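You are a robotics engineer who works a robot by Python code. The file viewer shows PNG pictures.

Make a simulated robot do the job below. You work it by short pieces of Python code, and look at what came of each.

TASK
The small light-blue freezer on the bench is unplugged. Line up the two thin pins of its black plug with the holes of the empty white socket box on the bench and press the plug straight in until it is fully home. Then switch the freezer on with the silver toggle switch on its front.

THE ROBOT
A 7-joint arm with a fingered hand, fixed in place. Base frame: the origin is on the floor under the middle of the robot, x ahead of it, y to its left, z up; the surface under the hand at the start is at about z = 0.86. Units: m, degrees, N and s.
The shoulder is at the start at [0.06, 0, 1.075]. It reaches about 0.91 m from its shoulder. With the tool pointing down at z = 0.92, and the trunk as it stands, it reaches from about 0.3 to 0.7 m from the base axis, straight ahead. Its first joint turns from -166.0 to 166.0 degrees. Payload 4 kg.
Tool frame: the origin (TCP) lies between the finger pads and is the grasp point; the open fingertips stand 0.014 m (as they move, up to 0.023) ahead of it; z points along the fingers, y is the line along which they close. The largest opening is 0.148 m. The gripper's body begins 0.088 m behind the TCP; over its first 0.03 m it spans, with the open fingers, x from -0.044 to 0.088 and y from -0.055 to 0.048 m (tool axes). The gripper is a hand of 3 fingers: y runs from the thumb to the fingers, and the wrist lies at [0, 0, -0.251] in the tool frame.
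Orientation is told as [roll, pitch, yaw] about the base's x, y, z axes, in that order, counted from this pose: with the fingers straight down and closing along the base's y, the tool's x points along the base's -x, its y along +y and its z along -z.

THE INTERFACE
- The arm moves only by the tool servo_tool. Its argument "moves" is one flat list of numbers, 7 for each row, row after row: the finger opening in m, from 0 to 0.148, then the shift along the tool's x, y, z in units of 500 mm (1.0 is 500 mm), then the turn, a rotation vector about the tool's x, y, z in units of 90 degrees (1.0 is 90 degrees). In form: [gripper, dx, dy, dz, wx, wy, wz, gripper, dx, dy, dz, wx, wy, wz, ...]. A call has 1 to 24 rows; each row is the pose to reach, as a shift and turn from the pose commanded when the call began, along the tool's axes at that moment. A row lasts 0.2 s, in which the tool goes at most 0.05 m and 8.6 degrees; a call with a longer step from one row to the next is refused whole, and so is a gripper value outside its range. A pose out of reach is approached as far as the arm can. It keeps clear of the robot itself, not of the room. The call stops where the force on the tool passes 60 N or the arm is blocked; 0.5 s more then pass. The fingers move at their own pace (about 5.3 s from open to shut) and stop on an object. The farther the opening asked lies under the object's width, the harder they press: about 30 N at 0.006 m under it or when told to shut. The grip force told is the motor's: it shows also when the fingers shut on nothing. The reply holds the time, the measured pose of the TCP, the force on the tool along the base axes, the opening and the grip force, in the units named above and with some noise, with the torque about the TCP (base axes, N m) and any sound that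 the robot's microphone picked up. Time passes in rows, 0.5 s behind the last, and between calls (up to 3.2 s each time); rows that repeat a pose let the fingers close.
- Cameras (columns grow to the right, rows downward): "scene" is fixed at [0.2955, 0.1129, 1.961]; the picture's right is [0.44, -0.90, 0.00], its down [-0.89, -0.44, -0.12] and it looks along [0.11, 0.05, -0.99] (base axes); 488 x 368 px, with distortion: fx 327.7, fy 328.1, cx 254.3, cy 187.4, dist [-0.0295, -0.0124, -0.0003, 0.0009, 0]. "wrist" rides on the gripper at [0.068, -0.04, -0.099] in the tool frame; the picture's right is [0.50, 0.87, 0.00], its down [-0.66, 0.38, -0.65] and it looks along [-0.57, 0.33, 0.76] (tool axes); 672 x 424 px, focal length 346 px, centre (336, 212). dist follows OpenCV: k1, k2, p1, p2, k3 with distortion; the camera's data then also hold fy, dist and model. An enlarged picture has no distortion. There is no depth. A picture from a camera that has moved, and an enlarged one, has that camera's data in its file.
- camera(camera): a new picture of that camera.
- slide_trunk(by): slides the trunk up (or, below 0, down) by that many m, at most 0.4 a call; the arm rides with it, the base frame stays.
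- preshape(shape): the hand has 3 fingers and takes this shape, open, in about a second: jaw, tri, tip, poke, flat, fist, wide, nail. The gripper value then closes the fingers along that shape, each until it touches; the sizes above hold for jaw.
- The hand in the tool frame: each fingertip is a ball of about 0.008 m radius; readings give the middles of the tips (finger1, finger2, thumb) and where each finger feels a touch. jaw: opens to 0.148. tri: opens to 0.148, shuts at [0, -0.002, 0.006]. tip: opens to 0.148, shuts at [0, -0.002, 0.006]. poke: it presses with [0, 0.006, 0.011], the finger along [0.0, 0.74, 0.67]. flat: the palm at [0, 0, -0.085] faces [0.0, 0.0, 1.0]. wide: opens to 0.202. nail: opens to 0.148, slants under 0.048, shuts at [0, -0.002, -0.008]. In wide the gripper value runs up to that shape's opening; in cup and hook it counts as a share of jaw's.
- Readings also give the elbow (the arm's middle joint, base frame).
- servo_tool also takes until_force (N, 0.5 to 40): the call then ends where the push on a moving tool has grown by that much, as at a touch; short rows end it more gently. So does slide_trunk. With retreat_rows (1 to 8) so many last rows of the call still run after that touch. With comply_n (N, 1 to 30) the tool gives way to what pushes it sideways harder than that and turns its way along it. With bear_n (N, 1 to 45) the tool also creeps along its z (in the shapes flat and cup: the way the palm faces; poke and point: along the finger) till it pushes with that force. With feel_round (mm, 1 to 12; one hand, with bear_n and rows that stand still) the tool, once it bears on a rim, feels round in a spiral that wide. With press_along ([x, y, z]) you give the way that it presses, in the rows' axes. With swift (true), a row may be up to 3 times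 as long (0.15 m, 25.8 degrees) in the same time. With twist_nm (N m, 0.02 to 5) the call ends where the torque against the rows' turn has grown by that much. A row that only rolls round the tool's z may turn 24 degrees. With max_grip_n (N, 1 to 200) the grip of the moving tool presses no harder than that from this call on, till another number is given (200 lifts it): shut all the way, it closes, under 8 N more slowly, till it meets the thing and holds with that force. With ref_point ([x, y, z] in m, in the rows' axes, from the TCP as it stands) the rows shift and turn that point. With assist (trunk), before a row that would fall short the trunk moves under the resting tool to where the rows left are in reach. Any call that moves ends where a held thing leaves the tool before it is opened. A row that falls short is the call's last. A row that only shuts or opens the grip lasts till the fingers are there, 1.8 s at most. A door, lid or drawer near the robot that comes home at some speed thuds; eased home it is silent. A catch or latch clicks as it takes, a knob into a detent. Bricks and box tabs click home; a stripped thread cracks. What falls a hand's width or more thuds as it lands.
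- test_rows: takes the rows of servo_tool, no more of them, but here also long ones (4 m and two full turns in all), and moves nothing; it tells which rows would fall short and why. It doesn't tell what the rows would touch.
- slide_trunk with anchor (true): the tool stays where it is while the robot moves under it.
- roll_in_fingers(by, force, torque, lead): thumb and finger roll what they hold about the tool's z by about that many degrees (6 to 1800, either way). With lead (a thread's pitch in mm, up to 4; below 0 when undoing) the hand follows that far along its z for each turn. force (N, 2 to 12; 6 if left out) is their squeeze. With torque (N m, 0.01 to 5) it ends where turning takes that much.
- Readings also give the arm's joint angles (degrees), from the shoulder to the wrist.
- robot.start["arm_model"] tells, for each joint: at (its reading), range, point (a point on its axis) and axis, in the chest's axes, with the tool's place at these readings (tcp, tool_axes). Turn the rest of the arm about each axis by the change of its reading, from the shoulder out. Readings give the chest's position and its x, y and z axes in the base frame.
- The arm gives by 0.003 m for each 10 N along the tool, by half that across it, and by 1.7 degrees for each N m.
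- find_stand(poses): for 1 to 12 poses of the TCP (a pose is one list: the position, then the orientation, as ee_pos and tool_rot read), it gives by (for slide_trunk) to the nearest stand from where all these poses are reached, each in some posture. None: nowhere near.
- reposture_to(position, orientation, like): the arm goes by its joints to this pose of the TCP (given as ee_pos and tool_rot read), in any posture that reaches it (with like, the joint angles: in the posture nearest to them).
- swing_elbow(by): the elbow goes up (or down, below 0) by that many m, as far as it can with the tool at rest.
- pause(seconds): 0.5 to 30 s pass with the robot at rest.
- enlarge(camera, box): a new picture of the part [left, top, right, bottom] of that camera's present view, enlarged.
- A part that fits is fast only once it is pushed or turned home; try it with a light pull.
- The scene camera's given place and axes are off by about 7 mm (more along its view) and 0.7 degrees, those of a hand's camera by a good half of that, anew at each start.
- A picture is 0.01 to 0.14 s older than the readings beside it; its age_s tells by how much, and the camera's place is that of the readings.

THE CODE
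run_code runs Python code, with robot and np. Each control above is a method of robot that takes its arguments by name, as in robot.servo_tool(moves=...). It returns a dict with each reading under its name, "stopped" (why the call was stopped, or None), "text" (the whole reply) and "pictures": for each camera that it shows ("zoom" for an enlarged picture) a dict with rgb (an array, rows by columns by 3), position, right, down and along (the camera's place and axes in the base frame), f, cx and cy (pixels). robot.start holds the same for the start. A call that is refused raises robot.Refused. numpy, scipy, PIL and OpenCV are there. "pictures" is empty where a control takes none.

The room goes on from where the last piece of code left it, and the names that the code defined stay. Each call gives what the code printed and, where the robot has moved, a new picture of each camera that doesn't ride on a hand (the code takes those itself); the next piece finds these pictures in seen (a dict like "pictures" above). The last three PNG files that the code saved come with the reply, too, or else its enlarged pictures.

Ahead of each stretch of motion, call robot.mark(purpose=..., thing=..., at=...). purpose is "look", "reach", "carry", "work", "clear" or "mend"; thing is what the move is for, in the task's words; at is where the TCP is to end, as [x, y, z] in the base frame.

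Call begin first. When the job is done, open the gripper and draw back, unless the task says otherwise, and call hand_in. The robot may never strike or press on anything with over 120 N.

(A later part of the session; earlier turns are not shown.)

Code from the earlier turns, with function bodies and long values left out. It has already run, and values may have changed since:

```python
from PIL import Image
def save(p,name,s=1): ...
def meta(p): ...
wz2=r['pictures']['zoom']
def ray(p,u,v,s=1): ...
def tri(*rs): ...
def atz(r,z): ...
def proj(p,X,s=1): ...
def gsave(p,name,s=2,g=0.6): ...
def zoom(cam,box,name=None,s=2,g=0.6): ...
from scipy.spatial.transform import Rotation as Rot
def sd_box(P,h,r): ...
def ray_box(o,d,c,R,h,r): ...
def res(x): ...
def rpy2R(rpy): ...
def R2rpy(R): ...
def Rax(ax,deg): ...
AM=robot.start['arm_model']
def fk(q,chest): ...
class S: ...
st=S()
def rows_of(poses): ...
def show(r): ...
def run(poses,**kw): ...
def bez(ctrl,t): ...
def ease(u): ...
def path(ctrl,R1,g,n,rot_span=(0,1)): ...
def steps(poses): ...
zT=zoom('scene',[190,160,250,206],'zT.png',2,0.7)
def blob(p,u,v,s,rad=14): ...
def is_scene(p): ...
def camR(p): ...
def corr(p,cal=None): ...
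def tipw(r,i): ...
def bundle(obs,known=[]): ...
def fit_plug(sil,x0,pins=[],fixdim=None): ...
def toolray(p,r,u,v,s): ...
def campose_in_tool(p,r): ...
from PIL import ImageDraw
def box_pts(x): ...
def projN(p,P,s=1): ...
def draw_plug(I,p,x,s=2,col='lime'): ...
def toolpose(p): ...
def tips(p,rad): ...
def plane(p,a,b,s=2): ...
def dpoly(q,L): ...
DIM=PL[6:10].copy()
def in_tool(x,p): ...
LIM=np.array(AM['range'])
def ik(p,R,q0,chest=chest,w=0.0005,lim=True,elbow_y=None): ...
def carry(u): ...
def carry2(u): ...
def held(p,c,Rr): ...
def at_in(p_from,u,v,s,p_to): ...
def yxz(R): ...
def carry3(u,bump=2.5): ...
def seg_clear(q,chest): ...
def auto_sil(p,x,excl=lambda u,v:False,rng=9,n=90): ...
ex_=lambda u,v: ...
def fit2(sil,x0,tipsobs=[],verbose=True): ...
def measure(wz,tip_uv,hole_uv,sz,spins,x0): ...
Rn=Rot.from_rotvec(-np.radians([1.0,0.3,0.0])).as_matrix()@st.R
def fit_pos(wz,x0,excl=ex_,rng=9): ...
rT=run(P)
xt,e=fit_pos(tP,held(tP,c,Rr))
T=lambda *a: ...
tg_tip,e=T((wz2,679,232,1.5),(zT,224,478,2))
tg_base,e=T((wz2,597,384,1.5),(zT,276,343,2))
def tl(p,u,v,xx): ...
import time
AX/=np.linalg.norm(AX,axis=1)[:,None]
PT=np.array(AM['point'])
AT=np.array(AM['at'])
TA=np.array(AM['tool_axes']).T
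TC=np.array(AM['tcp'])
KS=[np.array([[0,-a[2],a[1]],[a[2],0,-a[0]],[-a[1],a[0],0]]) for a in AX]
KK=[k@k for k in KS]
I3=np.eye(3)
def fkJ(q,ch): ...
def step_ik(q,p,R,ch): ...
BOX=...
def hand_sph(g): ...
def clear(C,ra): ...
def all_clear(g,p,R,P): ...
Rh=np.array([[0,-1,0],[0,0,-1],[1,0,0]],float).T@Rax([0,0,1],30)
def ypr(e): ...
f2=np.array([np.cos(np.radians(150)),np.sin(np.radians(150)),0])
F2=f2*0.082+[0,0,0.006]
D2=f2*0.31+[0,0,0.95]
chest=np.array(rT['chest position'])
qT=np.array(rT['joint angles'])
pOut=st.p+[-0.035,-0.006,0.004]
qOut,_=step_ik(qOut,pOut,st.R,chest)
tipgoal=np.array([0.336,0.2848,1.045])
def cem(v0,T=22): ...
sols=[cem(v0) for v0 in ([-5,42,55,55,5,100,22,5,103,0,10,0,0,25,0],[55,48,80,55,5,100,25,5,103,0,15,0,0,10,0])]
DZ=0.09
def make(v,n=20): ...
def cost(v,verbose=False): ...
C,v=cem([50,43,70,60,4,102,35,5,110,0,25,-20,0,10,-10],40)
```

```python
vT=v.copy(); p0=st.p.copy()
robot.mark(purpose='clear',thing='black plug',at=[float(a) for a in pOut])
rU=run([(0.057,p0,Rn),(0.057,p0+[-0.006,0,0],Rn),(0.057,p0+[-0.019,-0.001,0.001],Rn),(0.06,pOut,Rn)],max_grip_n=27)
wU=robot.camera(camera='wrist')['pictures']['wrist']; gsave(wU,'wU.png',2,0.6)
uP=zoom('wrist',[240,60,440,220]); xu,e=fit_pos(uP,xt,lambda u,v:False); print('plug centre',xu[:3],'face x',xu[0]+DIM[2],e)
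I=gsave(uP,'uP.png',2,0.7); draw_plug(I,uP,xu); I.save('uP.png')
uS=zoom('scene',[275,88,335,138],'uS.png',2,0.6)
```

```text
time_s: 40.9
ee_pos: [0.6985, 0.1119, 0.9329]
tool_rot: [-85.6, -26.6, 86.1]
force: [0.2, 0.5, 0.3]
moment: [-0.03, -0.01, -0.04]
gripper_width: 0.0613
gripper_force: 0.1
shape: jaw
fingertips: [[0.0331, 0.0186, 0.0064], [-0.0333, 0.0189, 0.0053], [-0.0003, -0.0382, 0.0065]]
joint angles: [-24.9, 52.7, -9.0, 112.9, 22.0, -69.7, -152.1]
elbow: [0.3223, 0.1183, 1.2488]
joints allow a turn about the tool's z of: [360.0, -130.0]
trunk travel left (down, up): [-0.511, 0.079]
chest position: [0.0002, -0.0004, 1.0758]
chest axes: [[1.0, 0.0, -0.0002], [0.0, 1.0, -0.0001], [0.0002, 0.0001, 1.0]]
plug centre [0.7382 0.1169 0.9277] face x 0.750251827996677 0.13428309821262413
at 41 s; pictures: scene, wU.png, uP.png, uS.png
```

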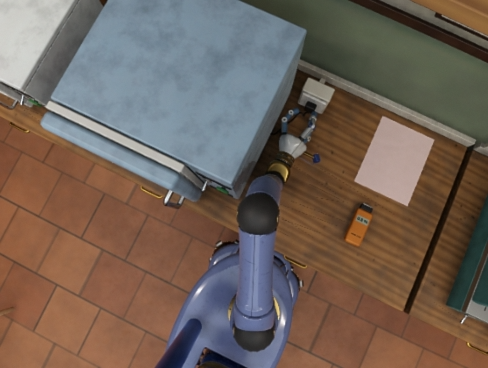

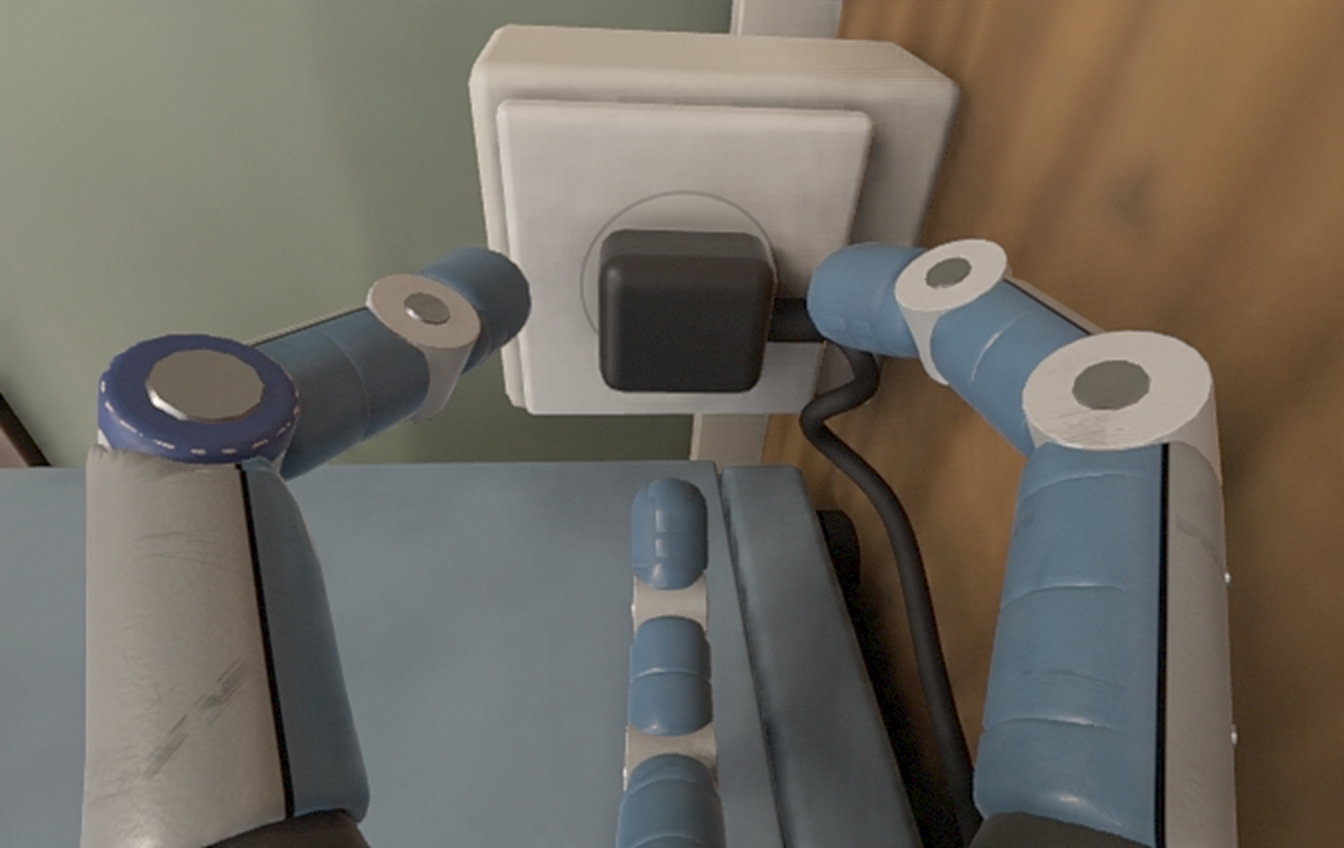

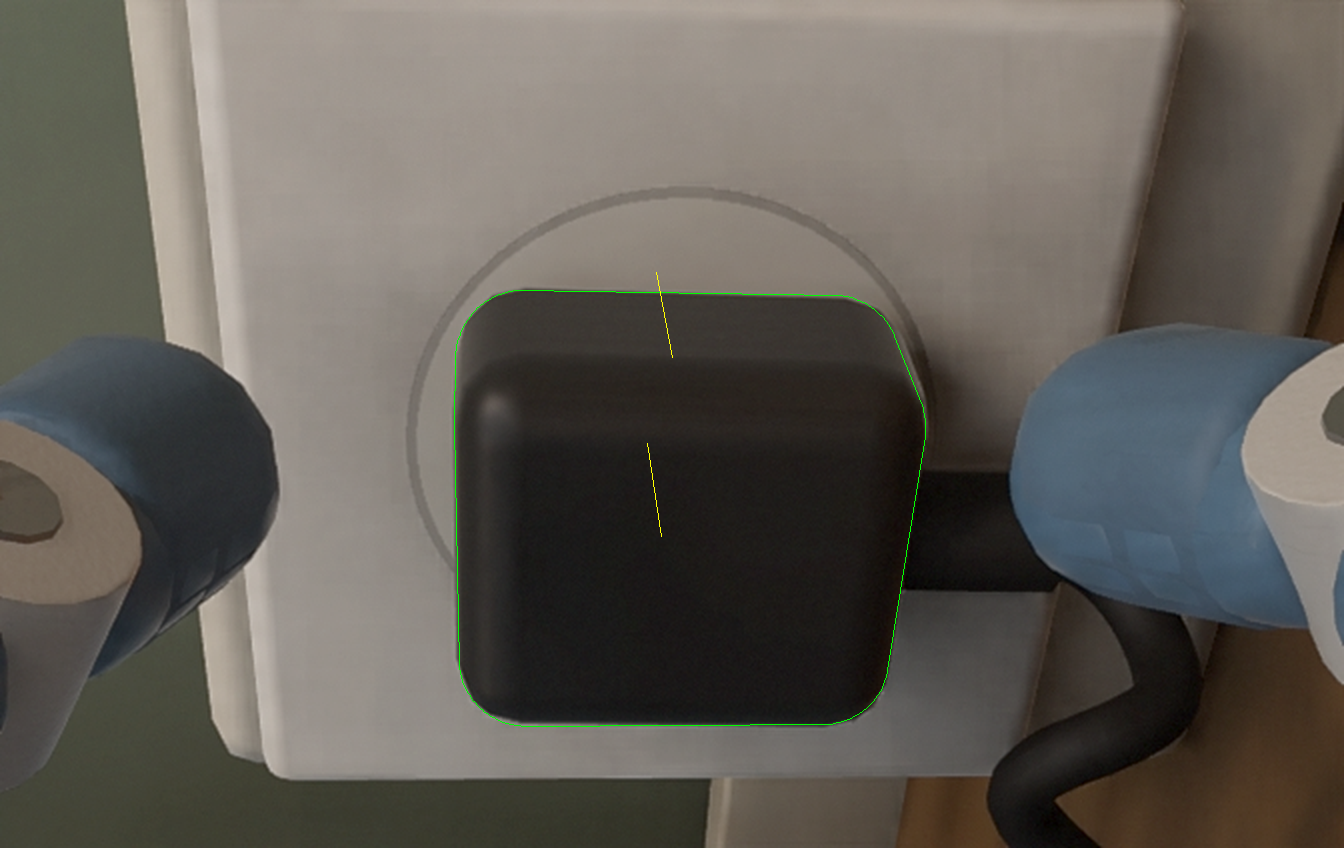

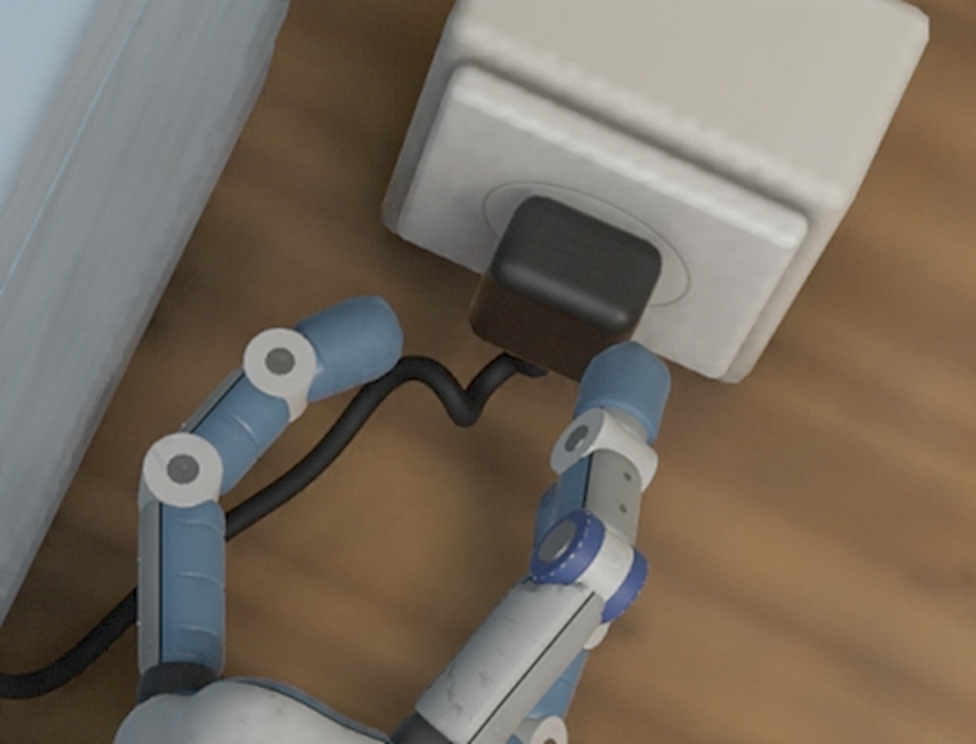

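```python
PTg,dh=make(vT); Rf=PTg[-1][2]; pf=tipgoal-Rf@F2; print(steps(PTg),pf)
tr=robot.test_rows(moves=rows_of(PTg))['text']; print(tr)
if tr.startswith('every row is in reach'):
    robot.mark(purpose='reach',thing='silver toggle switch',at=[float(a) for a in pf])
    rV=run(PTg)
    wV=robot.camera(camera='wrist')['pictures']['wrist']; I=gsave(wV,'wV.png',2,0.7); d=ImageDraw.Draw(I)
    for Pt in(tg_tip,tg_base):
        u,v=proj(corr(wV),Pt,2); d.ellipse([u-3,v-3,u+3,v+3],fill='red')
    I.save('wV.png')
    vS=zoom('scene',[170,140,290,230],'vS.png',2,0.7)
```

```text
(np.float64(0.031601194586230716), np.float64(7.969976374091382)) [0.3302 0.2207 0.9939]
every row is in reach
fingertips at the last pose, as now bent (base frame): [[0.29, 0.183, 1.063], [0.325, 0.219, 1.105], [0.354, 0.171, 1.071]]
time_s: 45.4
ee_pos: [0.3203, 0.1867, 1.0838]
tool_rot: [17.7, -40.3, 45.6]
force: [0.6, 0.5, 0.4]
moment: [0.0, -0.02, -0.02]
gripper_width: 0.1471
gripper_force: 0.1
shape: jaw
fingertips: [[0.0709, 0.041, 0.0058], [-0.0707, 0.0407, 0.0056], [-0.0001, -0.0817, 0.006]]
joint angles: [-0.9, -21.1, 4.2, 142.6, -125.4, -53.2, 10.6]
elbow: [-0.0281, 0.0041, 1.4067]
joints allow a turn about the tool's z of: [160.0, -220.0]
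trunk travel left (down, up): [-0.511, 0.079]
chest position: [0.0001, -0.0006, 1.0758]
chest axes: [[1.0, 0.0, -0.0001], [0.0, 1.0, 0.0], [0.0001, 0.0, 1.0]]
at 45 s; pictures: scene, wV.png, vS.png
```

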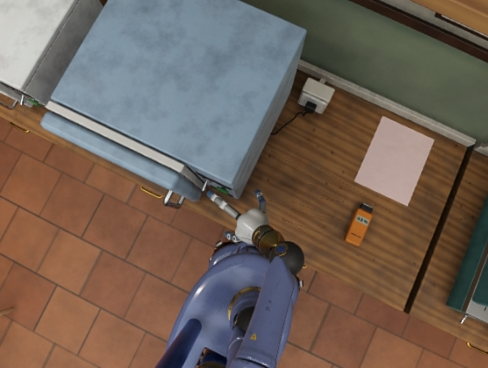

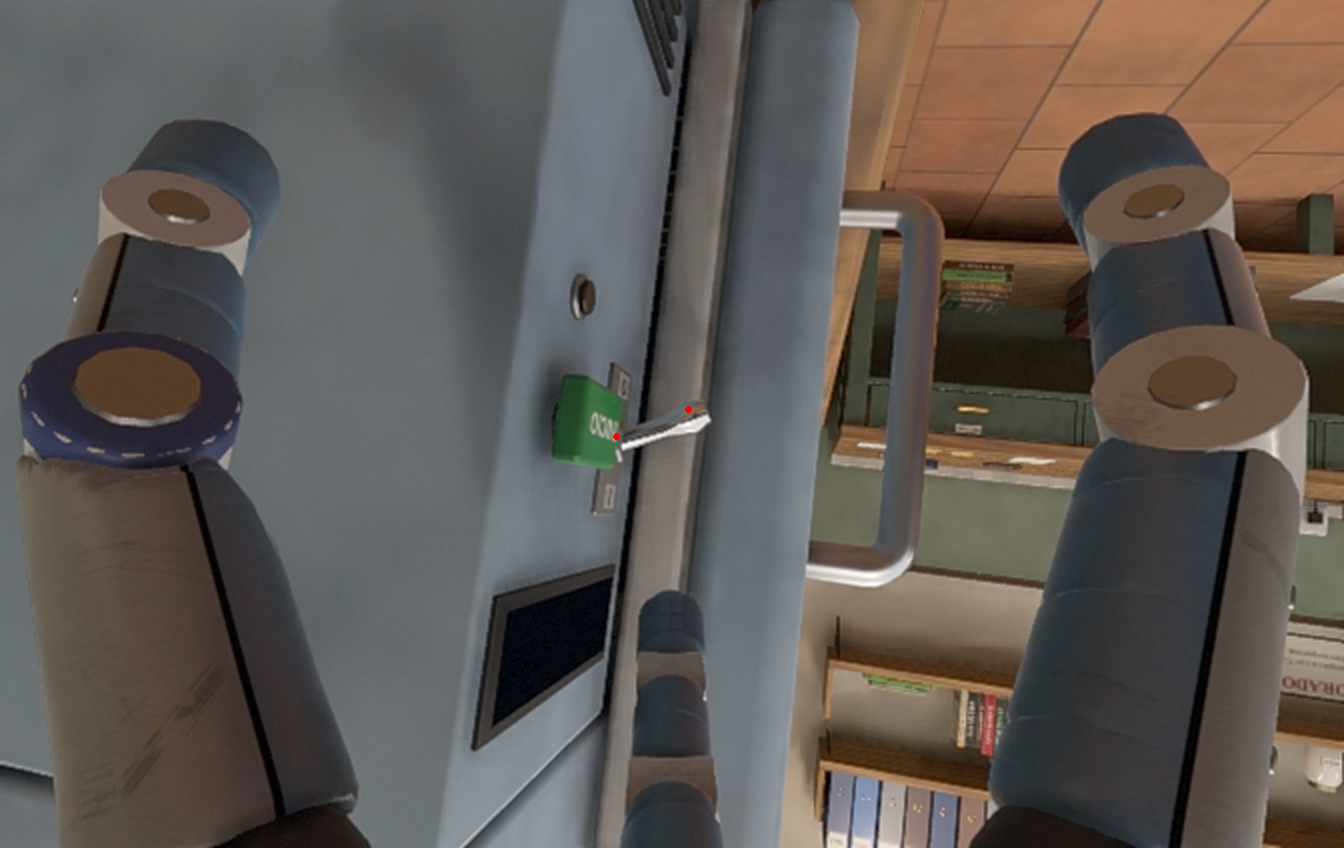

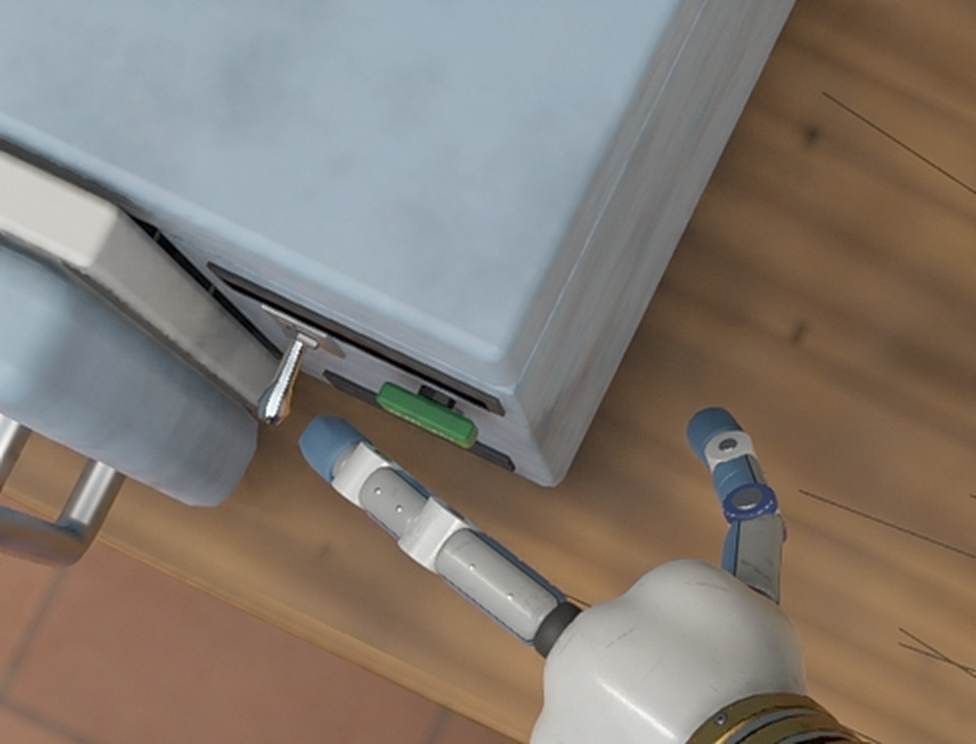

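```python
tg,e=T((wz2,679,232,1.5),(zT,224,478,2),(wV,690,418,2),(wV,690,418,2),(wV,690,418,2)); print(tg,e)
tipgoal=np.array([tg[0]+0.001,tg[1]+0.001,tg[2]-0.022]); pf=tipgoal-Rf@F2
robot.mark(purpose='reach',thing='silver toggle switch',at=[float(a) for a in pf])
rW=robot.slide_trunk(by=-0.085); show(rW); st.p=st.p-[0,0,0.085]; print(st.p)
if not rW['stopped']:
    rW=run(path([pf],Rf,0.148,4))
wW=robot.camera(camera='wrist')['pictures']['wrist']; gsave(wW,'wW.png',2,0.7)
wS=zoom('scene',[180,160,250,215],'wS.png',2,0.7); print(pf,toolpose(wW)[0])
```

```text
[0.3337 0.2839 1.0757] [0.0009, 0.0009, 0.0002, 0.0002, 0.0002]
time_s: 47.0
ee_pos: [0.3212, 0.1851, 0.9988]
tool_rot: [17.7, -40.4, 45.8]
force: [0.4, 0.4, 0.2]
moment: [0.03, -0.03, 0.05]
gripper_width: 0.1471
gripper_force: 0.1
shape: jaw
fingertips: [[0.0709, 0.041, 0.0058], [-0.0707, 0.0407, 0.0056], [-0.0001, -0.0817, 0.006]]
joint angles: [0.2, -21.1, 5.1, 142.4, -125.1, -53.6, 10.2]
elbow: [-0.0272, 0.0055, 1.32]
trunk travel left (down, up): [-0.426, 0.164]
chest position: [-0.0001, -0.0, 0.9909]
chest axes: [[1.0, 0.0, -0.0001], [0.0, 1.0, 0.0], [0.0001, 0.0, 1.0]]
[0.3215 0.1868 0.9989]
time_s: 48.3
ee_pos: [0.3285, 0.2192, 1.0005]
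tool_rot: [17.7, -40.4, 45.9]
force: [0.5, 0.3, -0.2]
moment: [-0.01, 0.01, -0.03]
gripper_width: 0.1471
gripper_force: 0.0
shape: jaw
fingertips: [[0.0709, 0.041, 0.0058], [-0.0707, 0.0407, 0.0056], [-0.0001, -0.0817, 0.006]]
joint angles: [-2.1, -19.0, 10.1, 140.3, -122.7, -49.3, 14.2]
elbow: [-0.0134, 0.003, 1.3245]
joints allow a turn about the tool's z of: [160.0, -220.0]
trunk travel left (down, up): [-0.426, 0.164]
chest position: [-0.0002, -0.0, 0.9909]
chest axes: [[1.0, 0.0, 0.0001], [0.0, 1.0, 0.0], [-0.0001, 0.0, 1.0]]
[0.329  0.2207 1.0025] [0.3268 0.2173 1.0001]
at 48 s; pictures: scene, wW.png, wS.png
```

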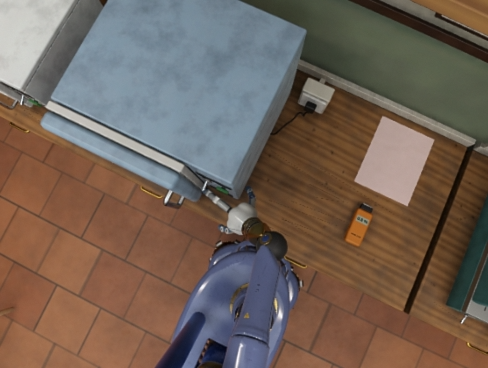

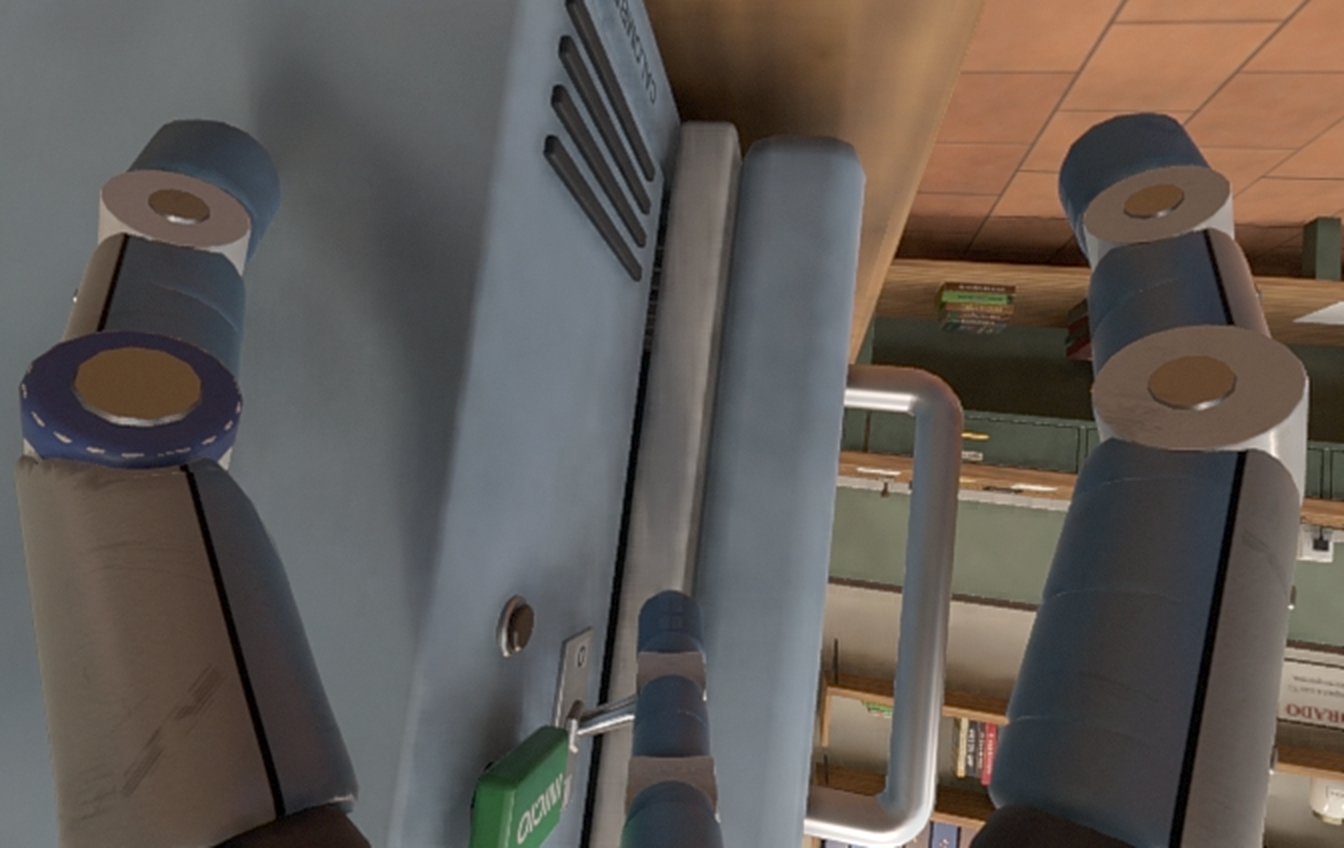

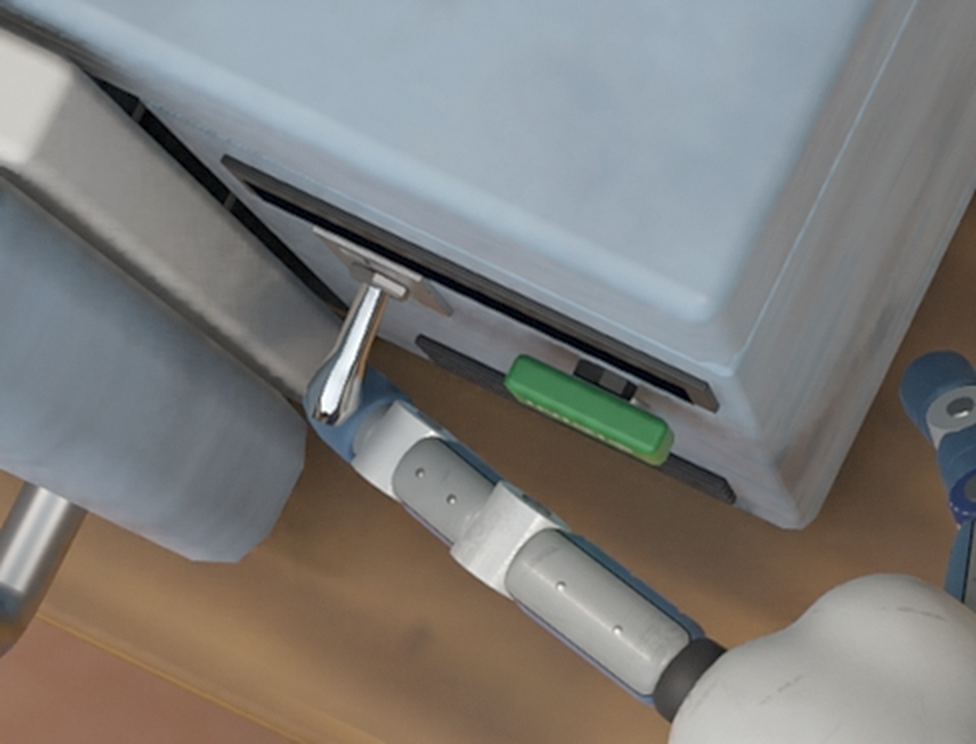

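```python
p0=st.p.copy()
P=[(0.148,p0+[0.0008,0.002,dz],Rf) for dz in (0.004,0.008,0.012,0.016,0.020,0.024,0.027,0.030)]
robot.mark(purpose='work',thing='silver toggle switch',at=[float(a) for a in P[-1][1]])
rX=run(P,until_force=10)
wX=robot.camera(camera='wrist')['pictures']['wrist']; gsave(wX,'wX.png',2,0.7)
xS=zoom('scene',[180,160,250,215],'xS.png',2,0.7); print(st.p,toolpose(wX)[0])
```

```text
time_s: 50.4
ee_pos: [0.3287, 0.2228, 1.0309]
tool_rot: [17.5, -40.3, 45.7]
force: [-0.3, -1.9, -3.0]
moment: [-0.1, -0.02, -0.01]
gripper_width: 0.1472
gripper_force: 0.1
shape: jaw
fingertips: [[0.0709, 0.041, 0.0058], [-0.0672, 0.0386, 0.0076], [-0.0001, -0.0817, 0.006]]
touch: [-, [-0.073, 0.0406, -0.0045], -]
joint angles: [-1.2, -21.1, 10.8, 135.9, -126.4, -53.4, 20.6]
elbow: [-0.0287, 0.0044, 1.3165]
joints allow a turn about the tool's z of: [150.0, -220.0]
trunk travel left (down, up): [-0.426, 0.164]
chest position: [-0.0, -0.0, 0.9909]
chest axes: [[1.0, -0.0001, -0.0001], [0.0001, 1.0, 0.0], [0.0001, 0.0, 1.0]]
heard: click
[0.3298 0.2227 1.0325] [0.3299 0.2218 1.0324]
at 50 s; pictures: scene, wX.png, xS.png
```

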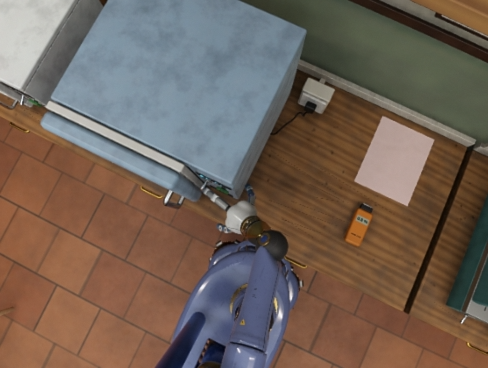

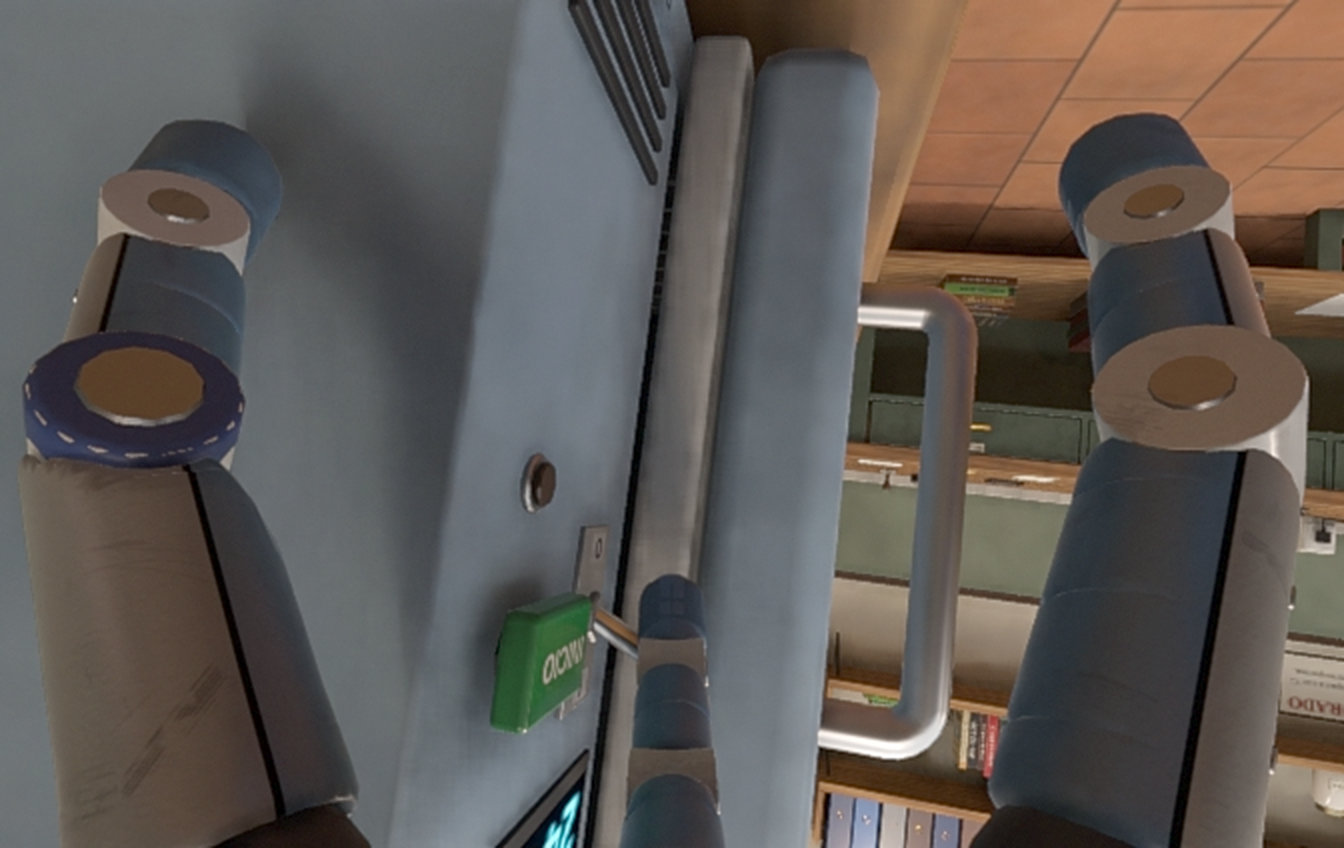

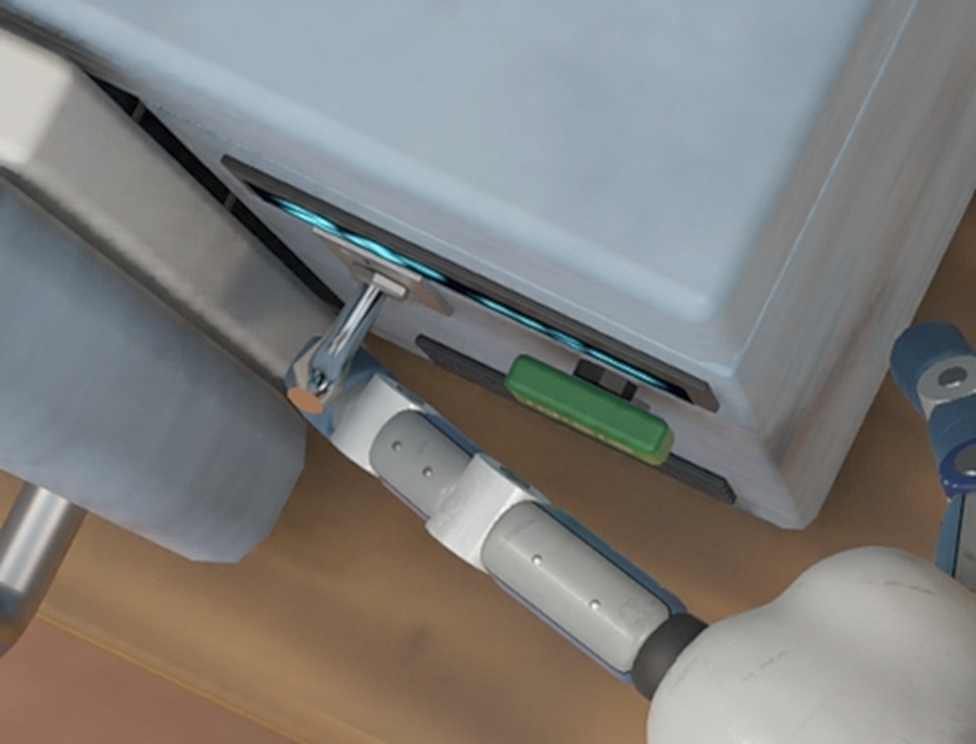

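```python
pend=np.array([0.305,0.125,1.06])
P=path([st.p+[-0.008,-0.025,-0.008],st.p+[-0.02,-0.06,0.008],pend],Rf,0.148,6)
q=np.array(rX['joint angles']); ch=np.array(rX['chest position'])
for g,p,R in P:
    q,Pj=step_ik(q,p,R,ch); print(q.round(0),np.round(all_clear(g,p,R,Pj),3))
tr=robot.test_rows(moves=rows_of(P))['text']; print(tr)
if tr.startswith('every row is in reach'):
    robot.mark(purpose='clear',thing='silver toggle switch',at=[float(a) for a in pend])
    rY=run(P)
    yW=zoom('wrist',[220,170,440,380],'yW.png',2,0.7); Image.open('yW.png').rotate(180).save('yW.png')
    yS=zoom('scene',[275,88,335,138],'yS.png',2,0.6)
    yA=robot.camera(camera='scene')['pictures']['scene']
    Image.fromarray(np.hstack([np.asarray(robot.start['pictures']['scene']['rgb']),np.asarray(yA['rgb'])]).astype('uint8')).resize((1464,552),Image.LANCZOS).save('cmp.png')
```

```text
[  -1.  -22.    9.  137. -127.  -55.   19.] [0.01  0.129]
[   0.  -24.    6.  138. -128.  -58.   18.] [0.012 0.147]
[   2.  -25.    3.  138. -131.  -61.   16.] [0.018 0.168]
[   3.  -27.    0.  137. -133.  -65.   16.] [0.022 0.176]
[   4.  -27.   -3.  136. -135.  -68.   15.] [0.029 0.176]
[   5.  -28.   -4.  135. -136.  -71.   14.] [0.037 0.176]
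every row is in reach
fingertips at the last pose, as now bent (base frame): [[0.234, 0.112, 1.019], [0.31, 0.187, 1.106], [0.372, 0.086, 1.036]]
time_s: 52.1
ee_pos: [0.305, 0.124, 1.0594]
tool_rot: [18.0, -40.3, 45.4]
force: [0.0, 0.0, -0.2]
moment: [0.03, 0.01, 0.02]
gripper_width: 0.1478
gripper_force: 0.1
shape: jaw
fingertips: [[0.0709, 0.041, 0.0058], [-0.0707, 0.0416, 0.0059], [-0.0001, -0.0817, 0.006]]
joint angles: [5.2, -27.7, -4.6, 135.6, -136.2, -70.7, 13.9]
elbow: [-0.0612, 0.0089, 1.3049]
joints allow a turn about the tool's z of: [110.0, -210.0]
trunk travel left (down, up): [-0.426, 0.164]
chest position: [-0.0, 0.0001, 0.9909]
chest axes: [[1.0, 0.0, -0.0001], [0.0, 1.0, -0.0001], [0.0001, 0.0001, 1.0]]
at 52 s; pictures: scene, yW.png, yS.png, cmp.png
```

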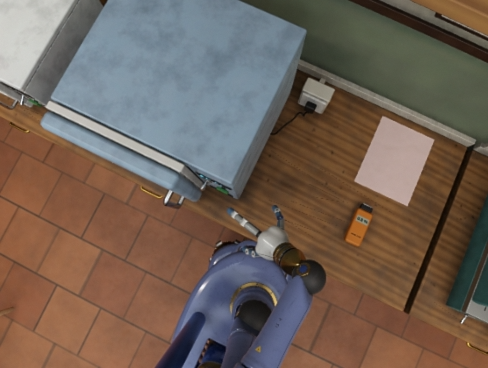

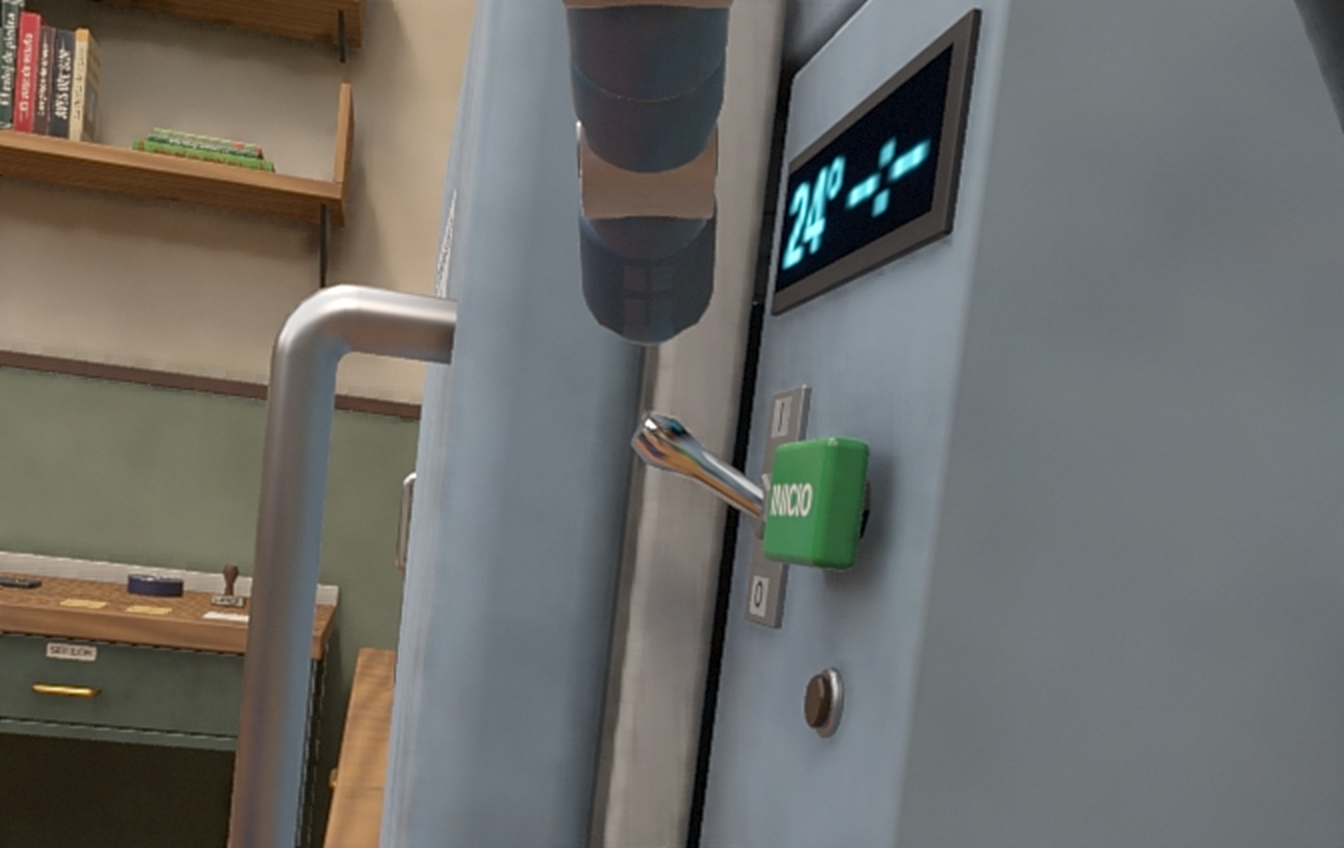

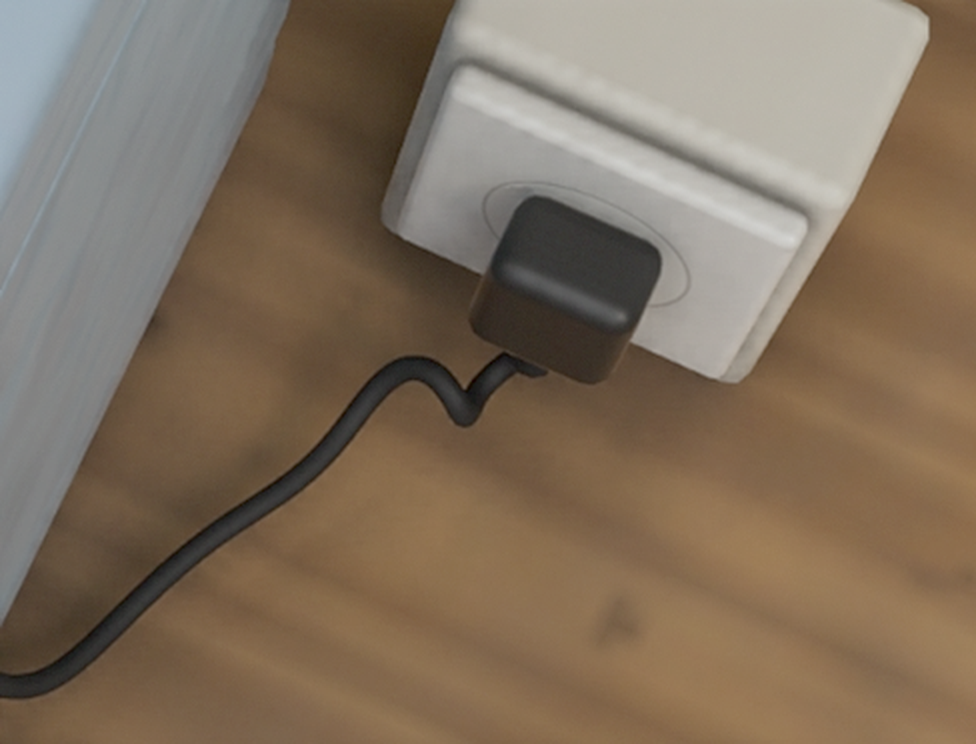

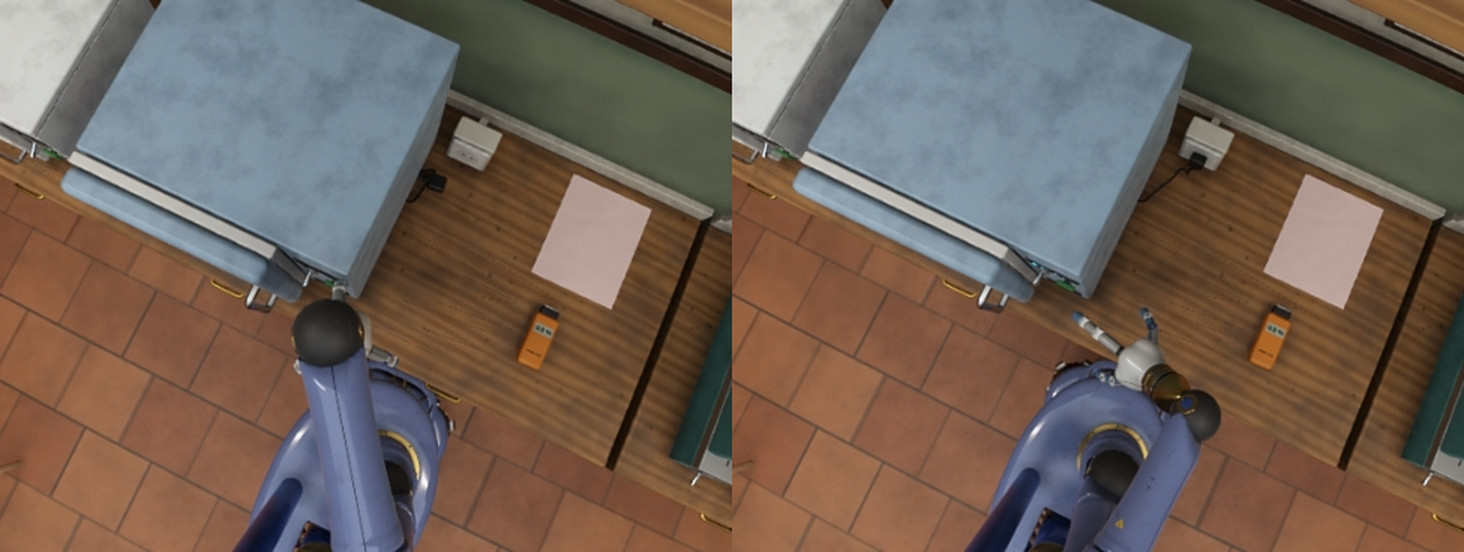

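Request:
hand_in()

```text
Handed in.
```

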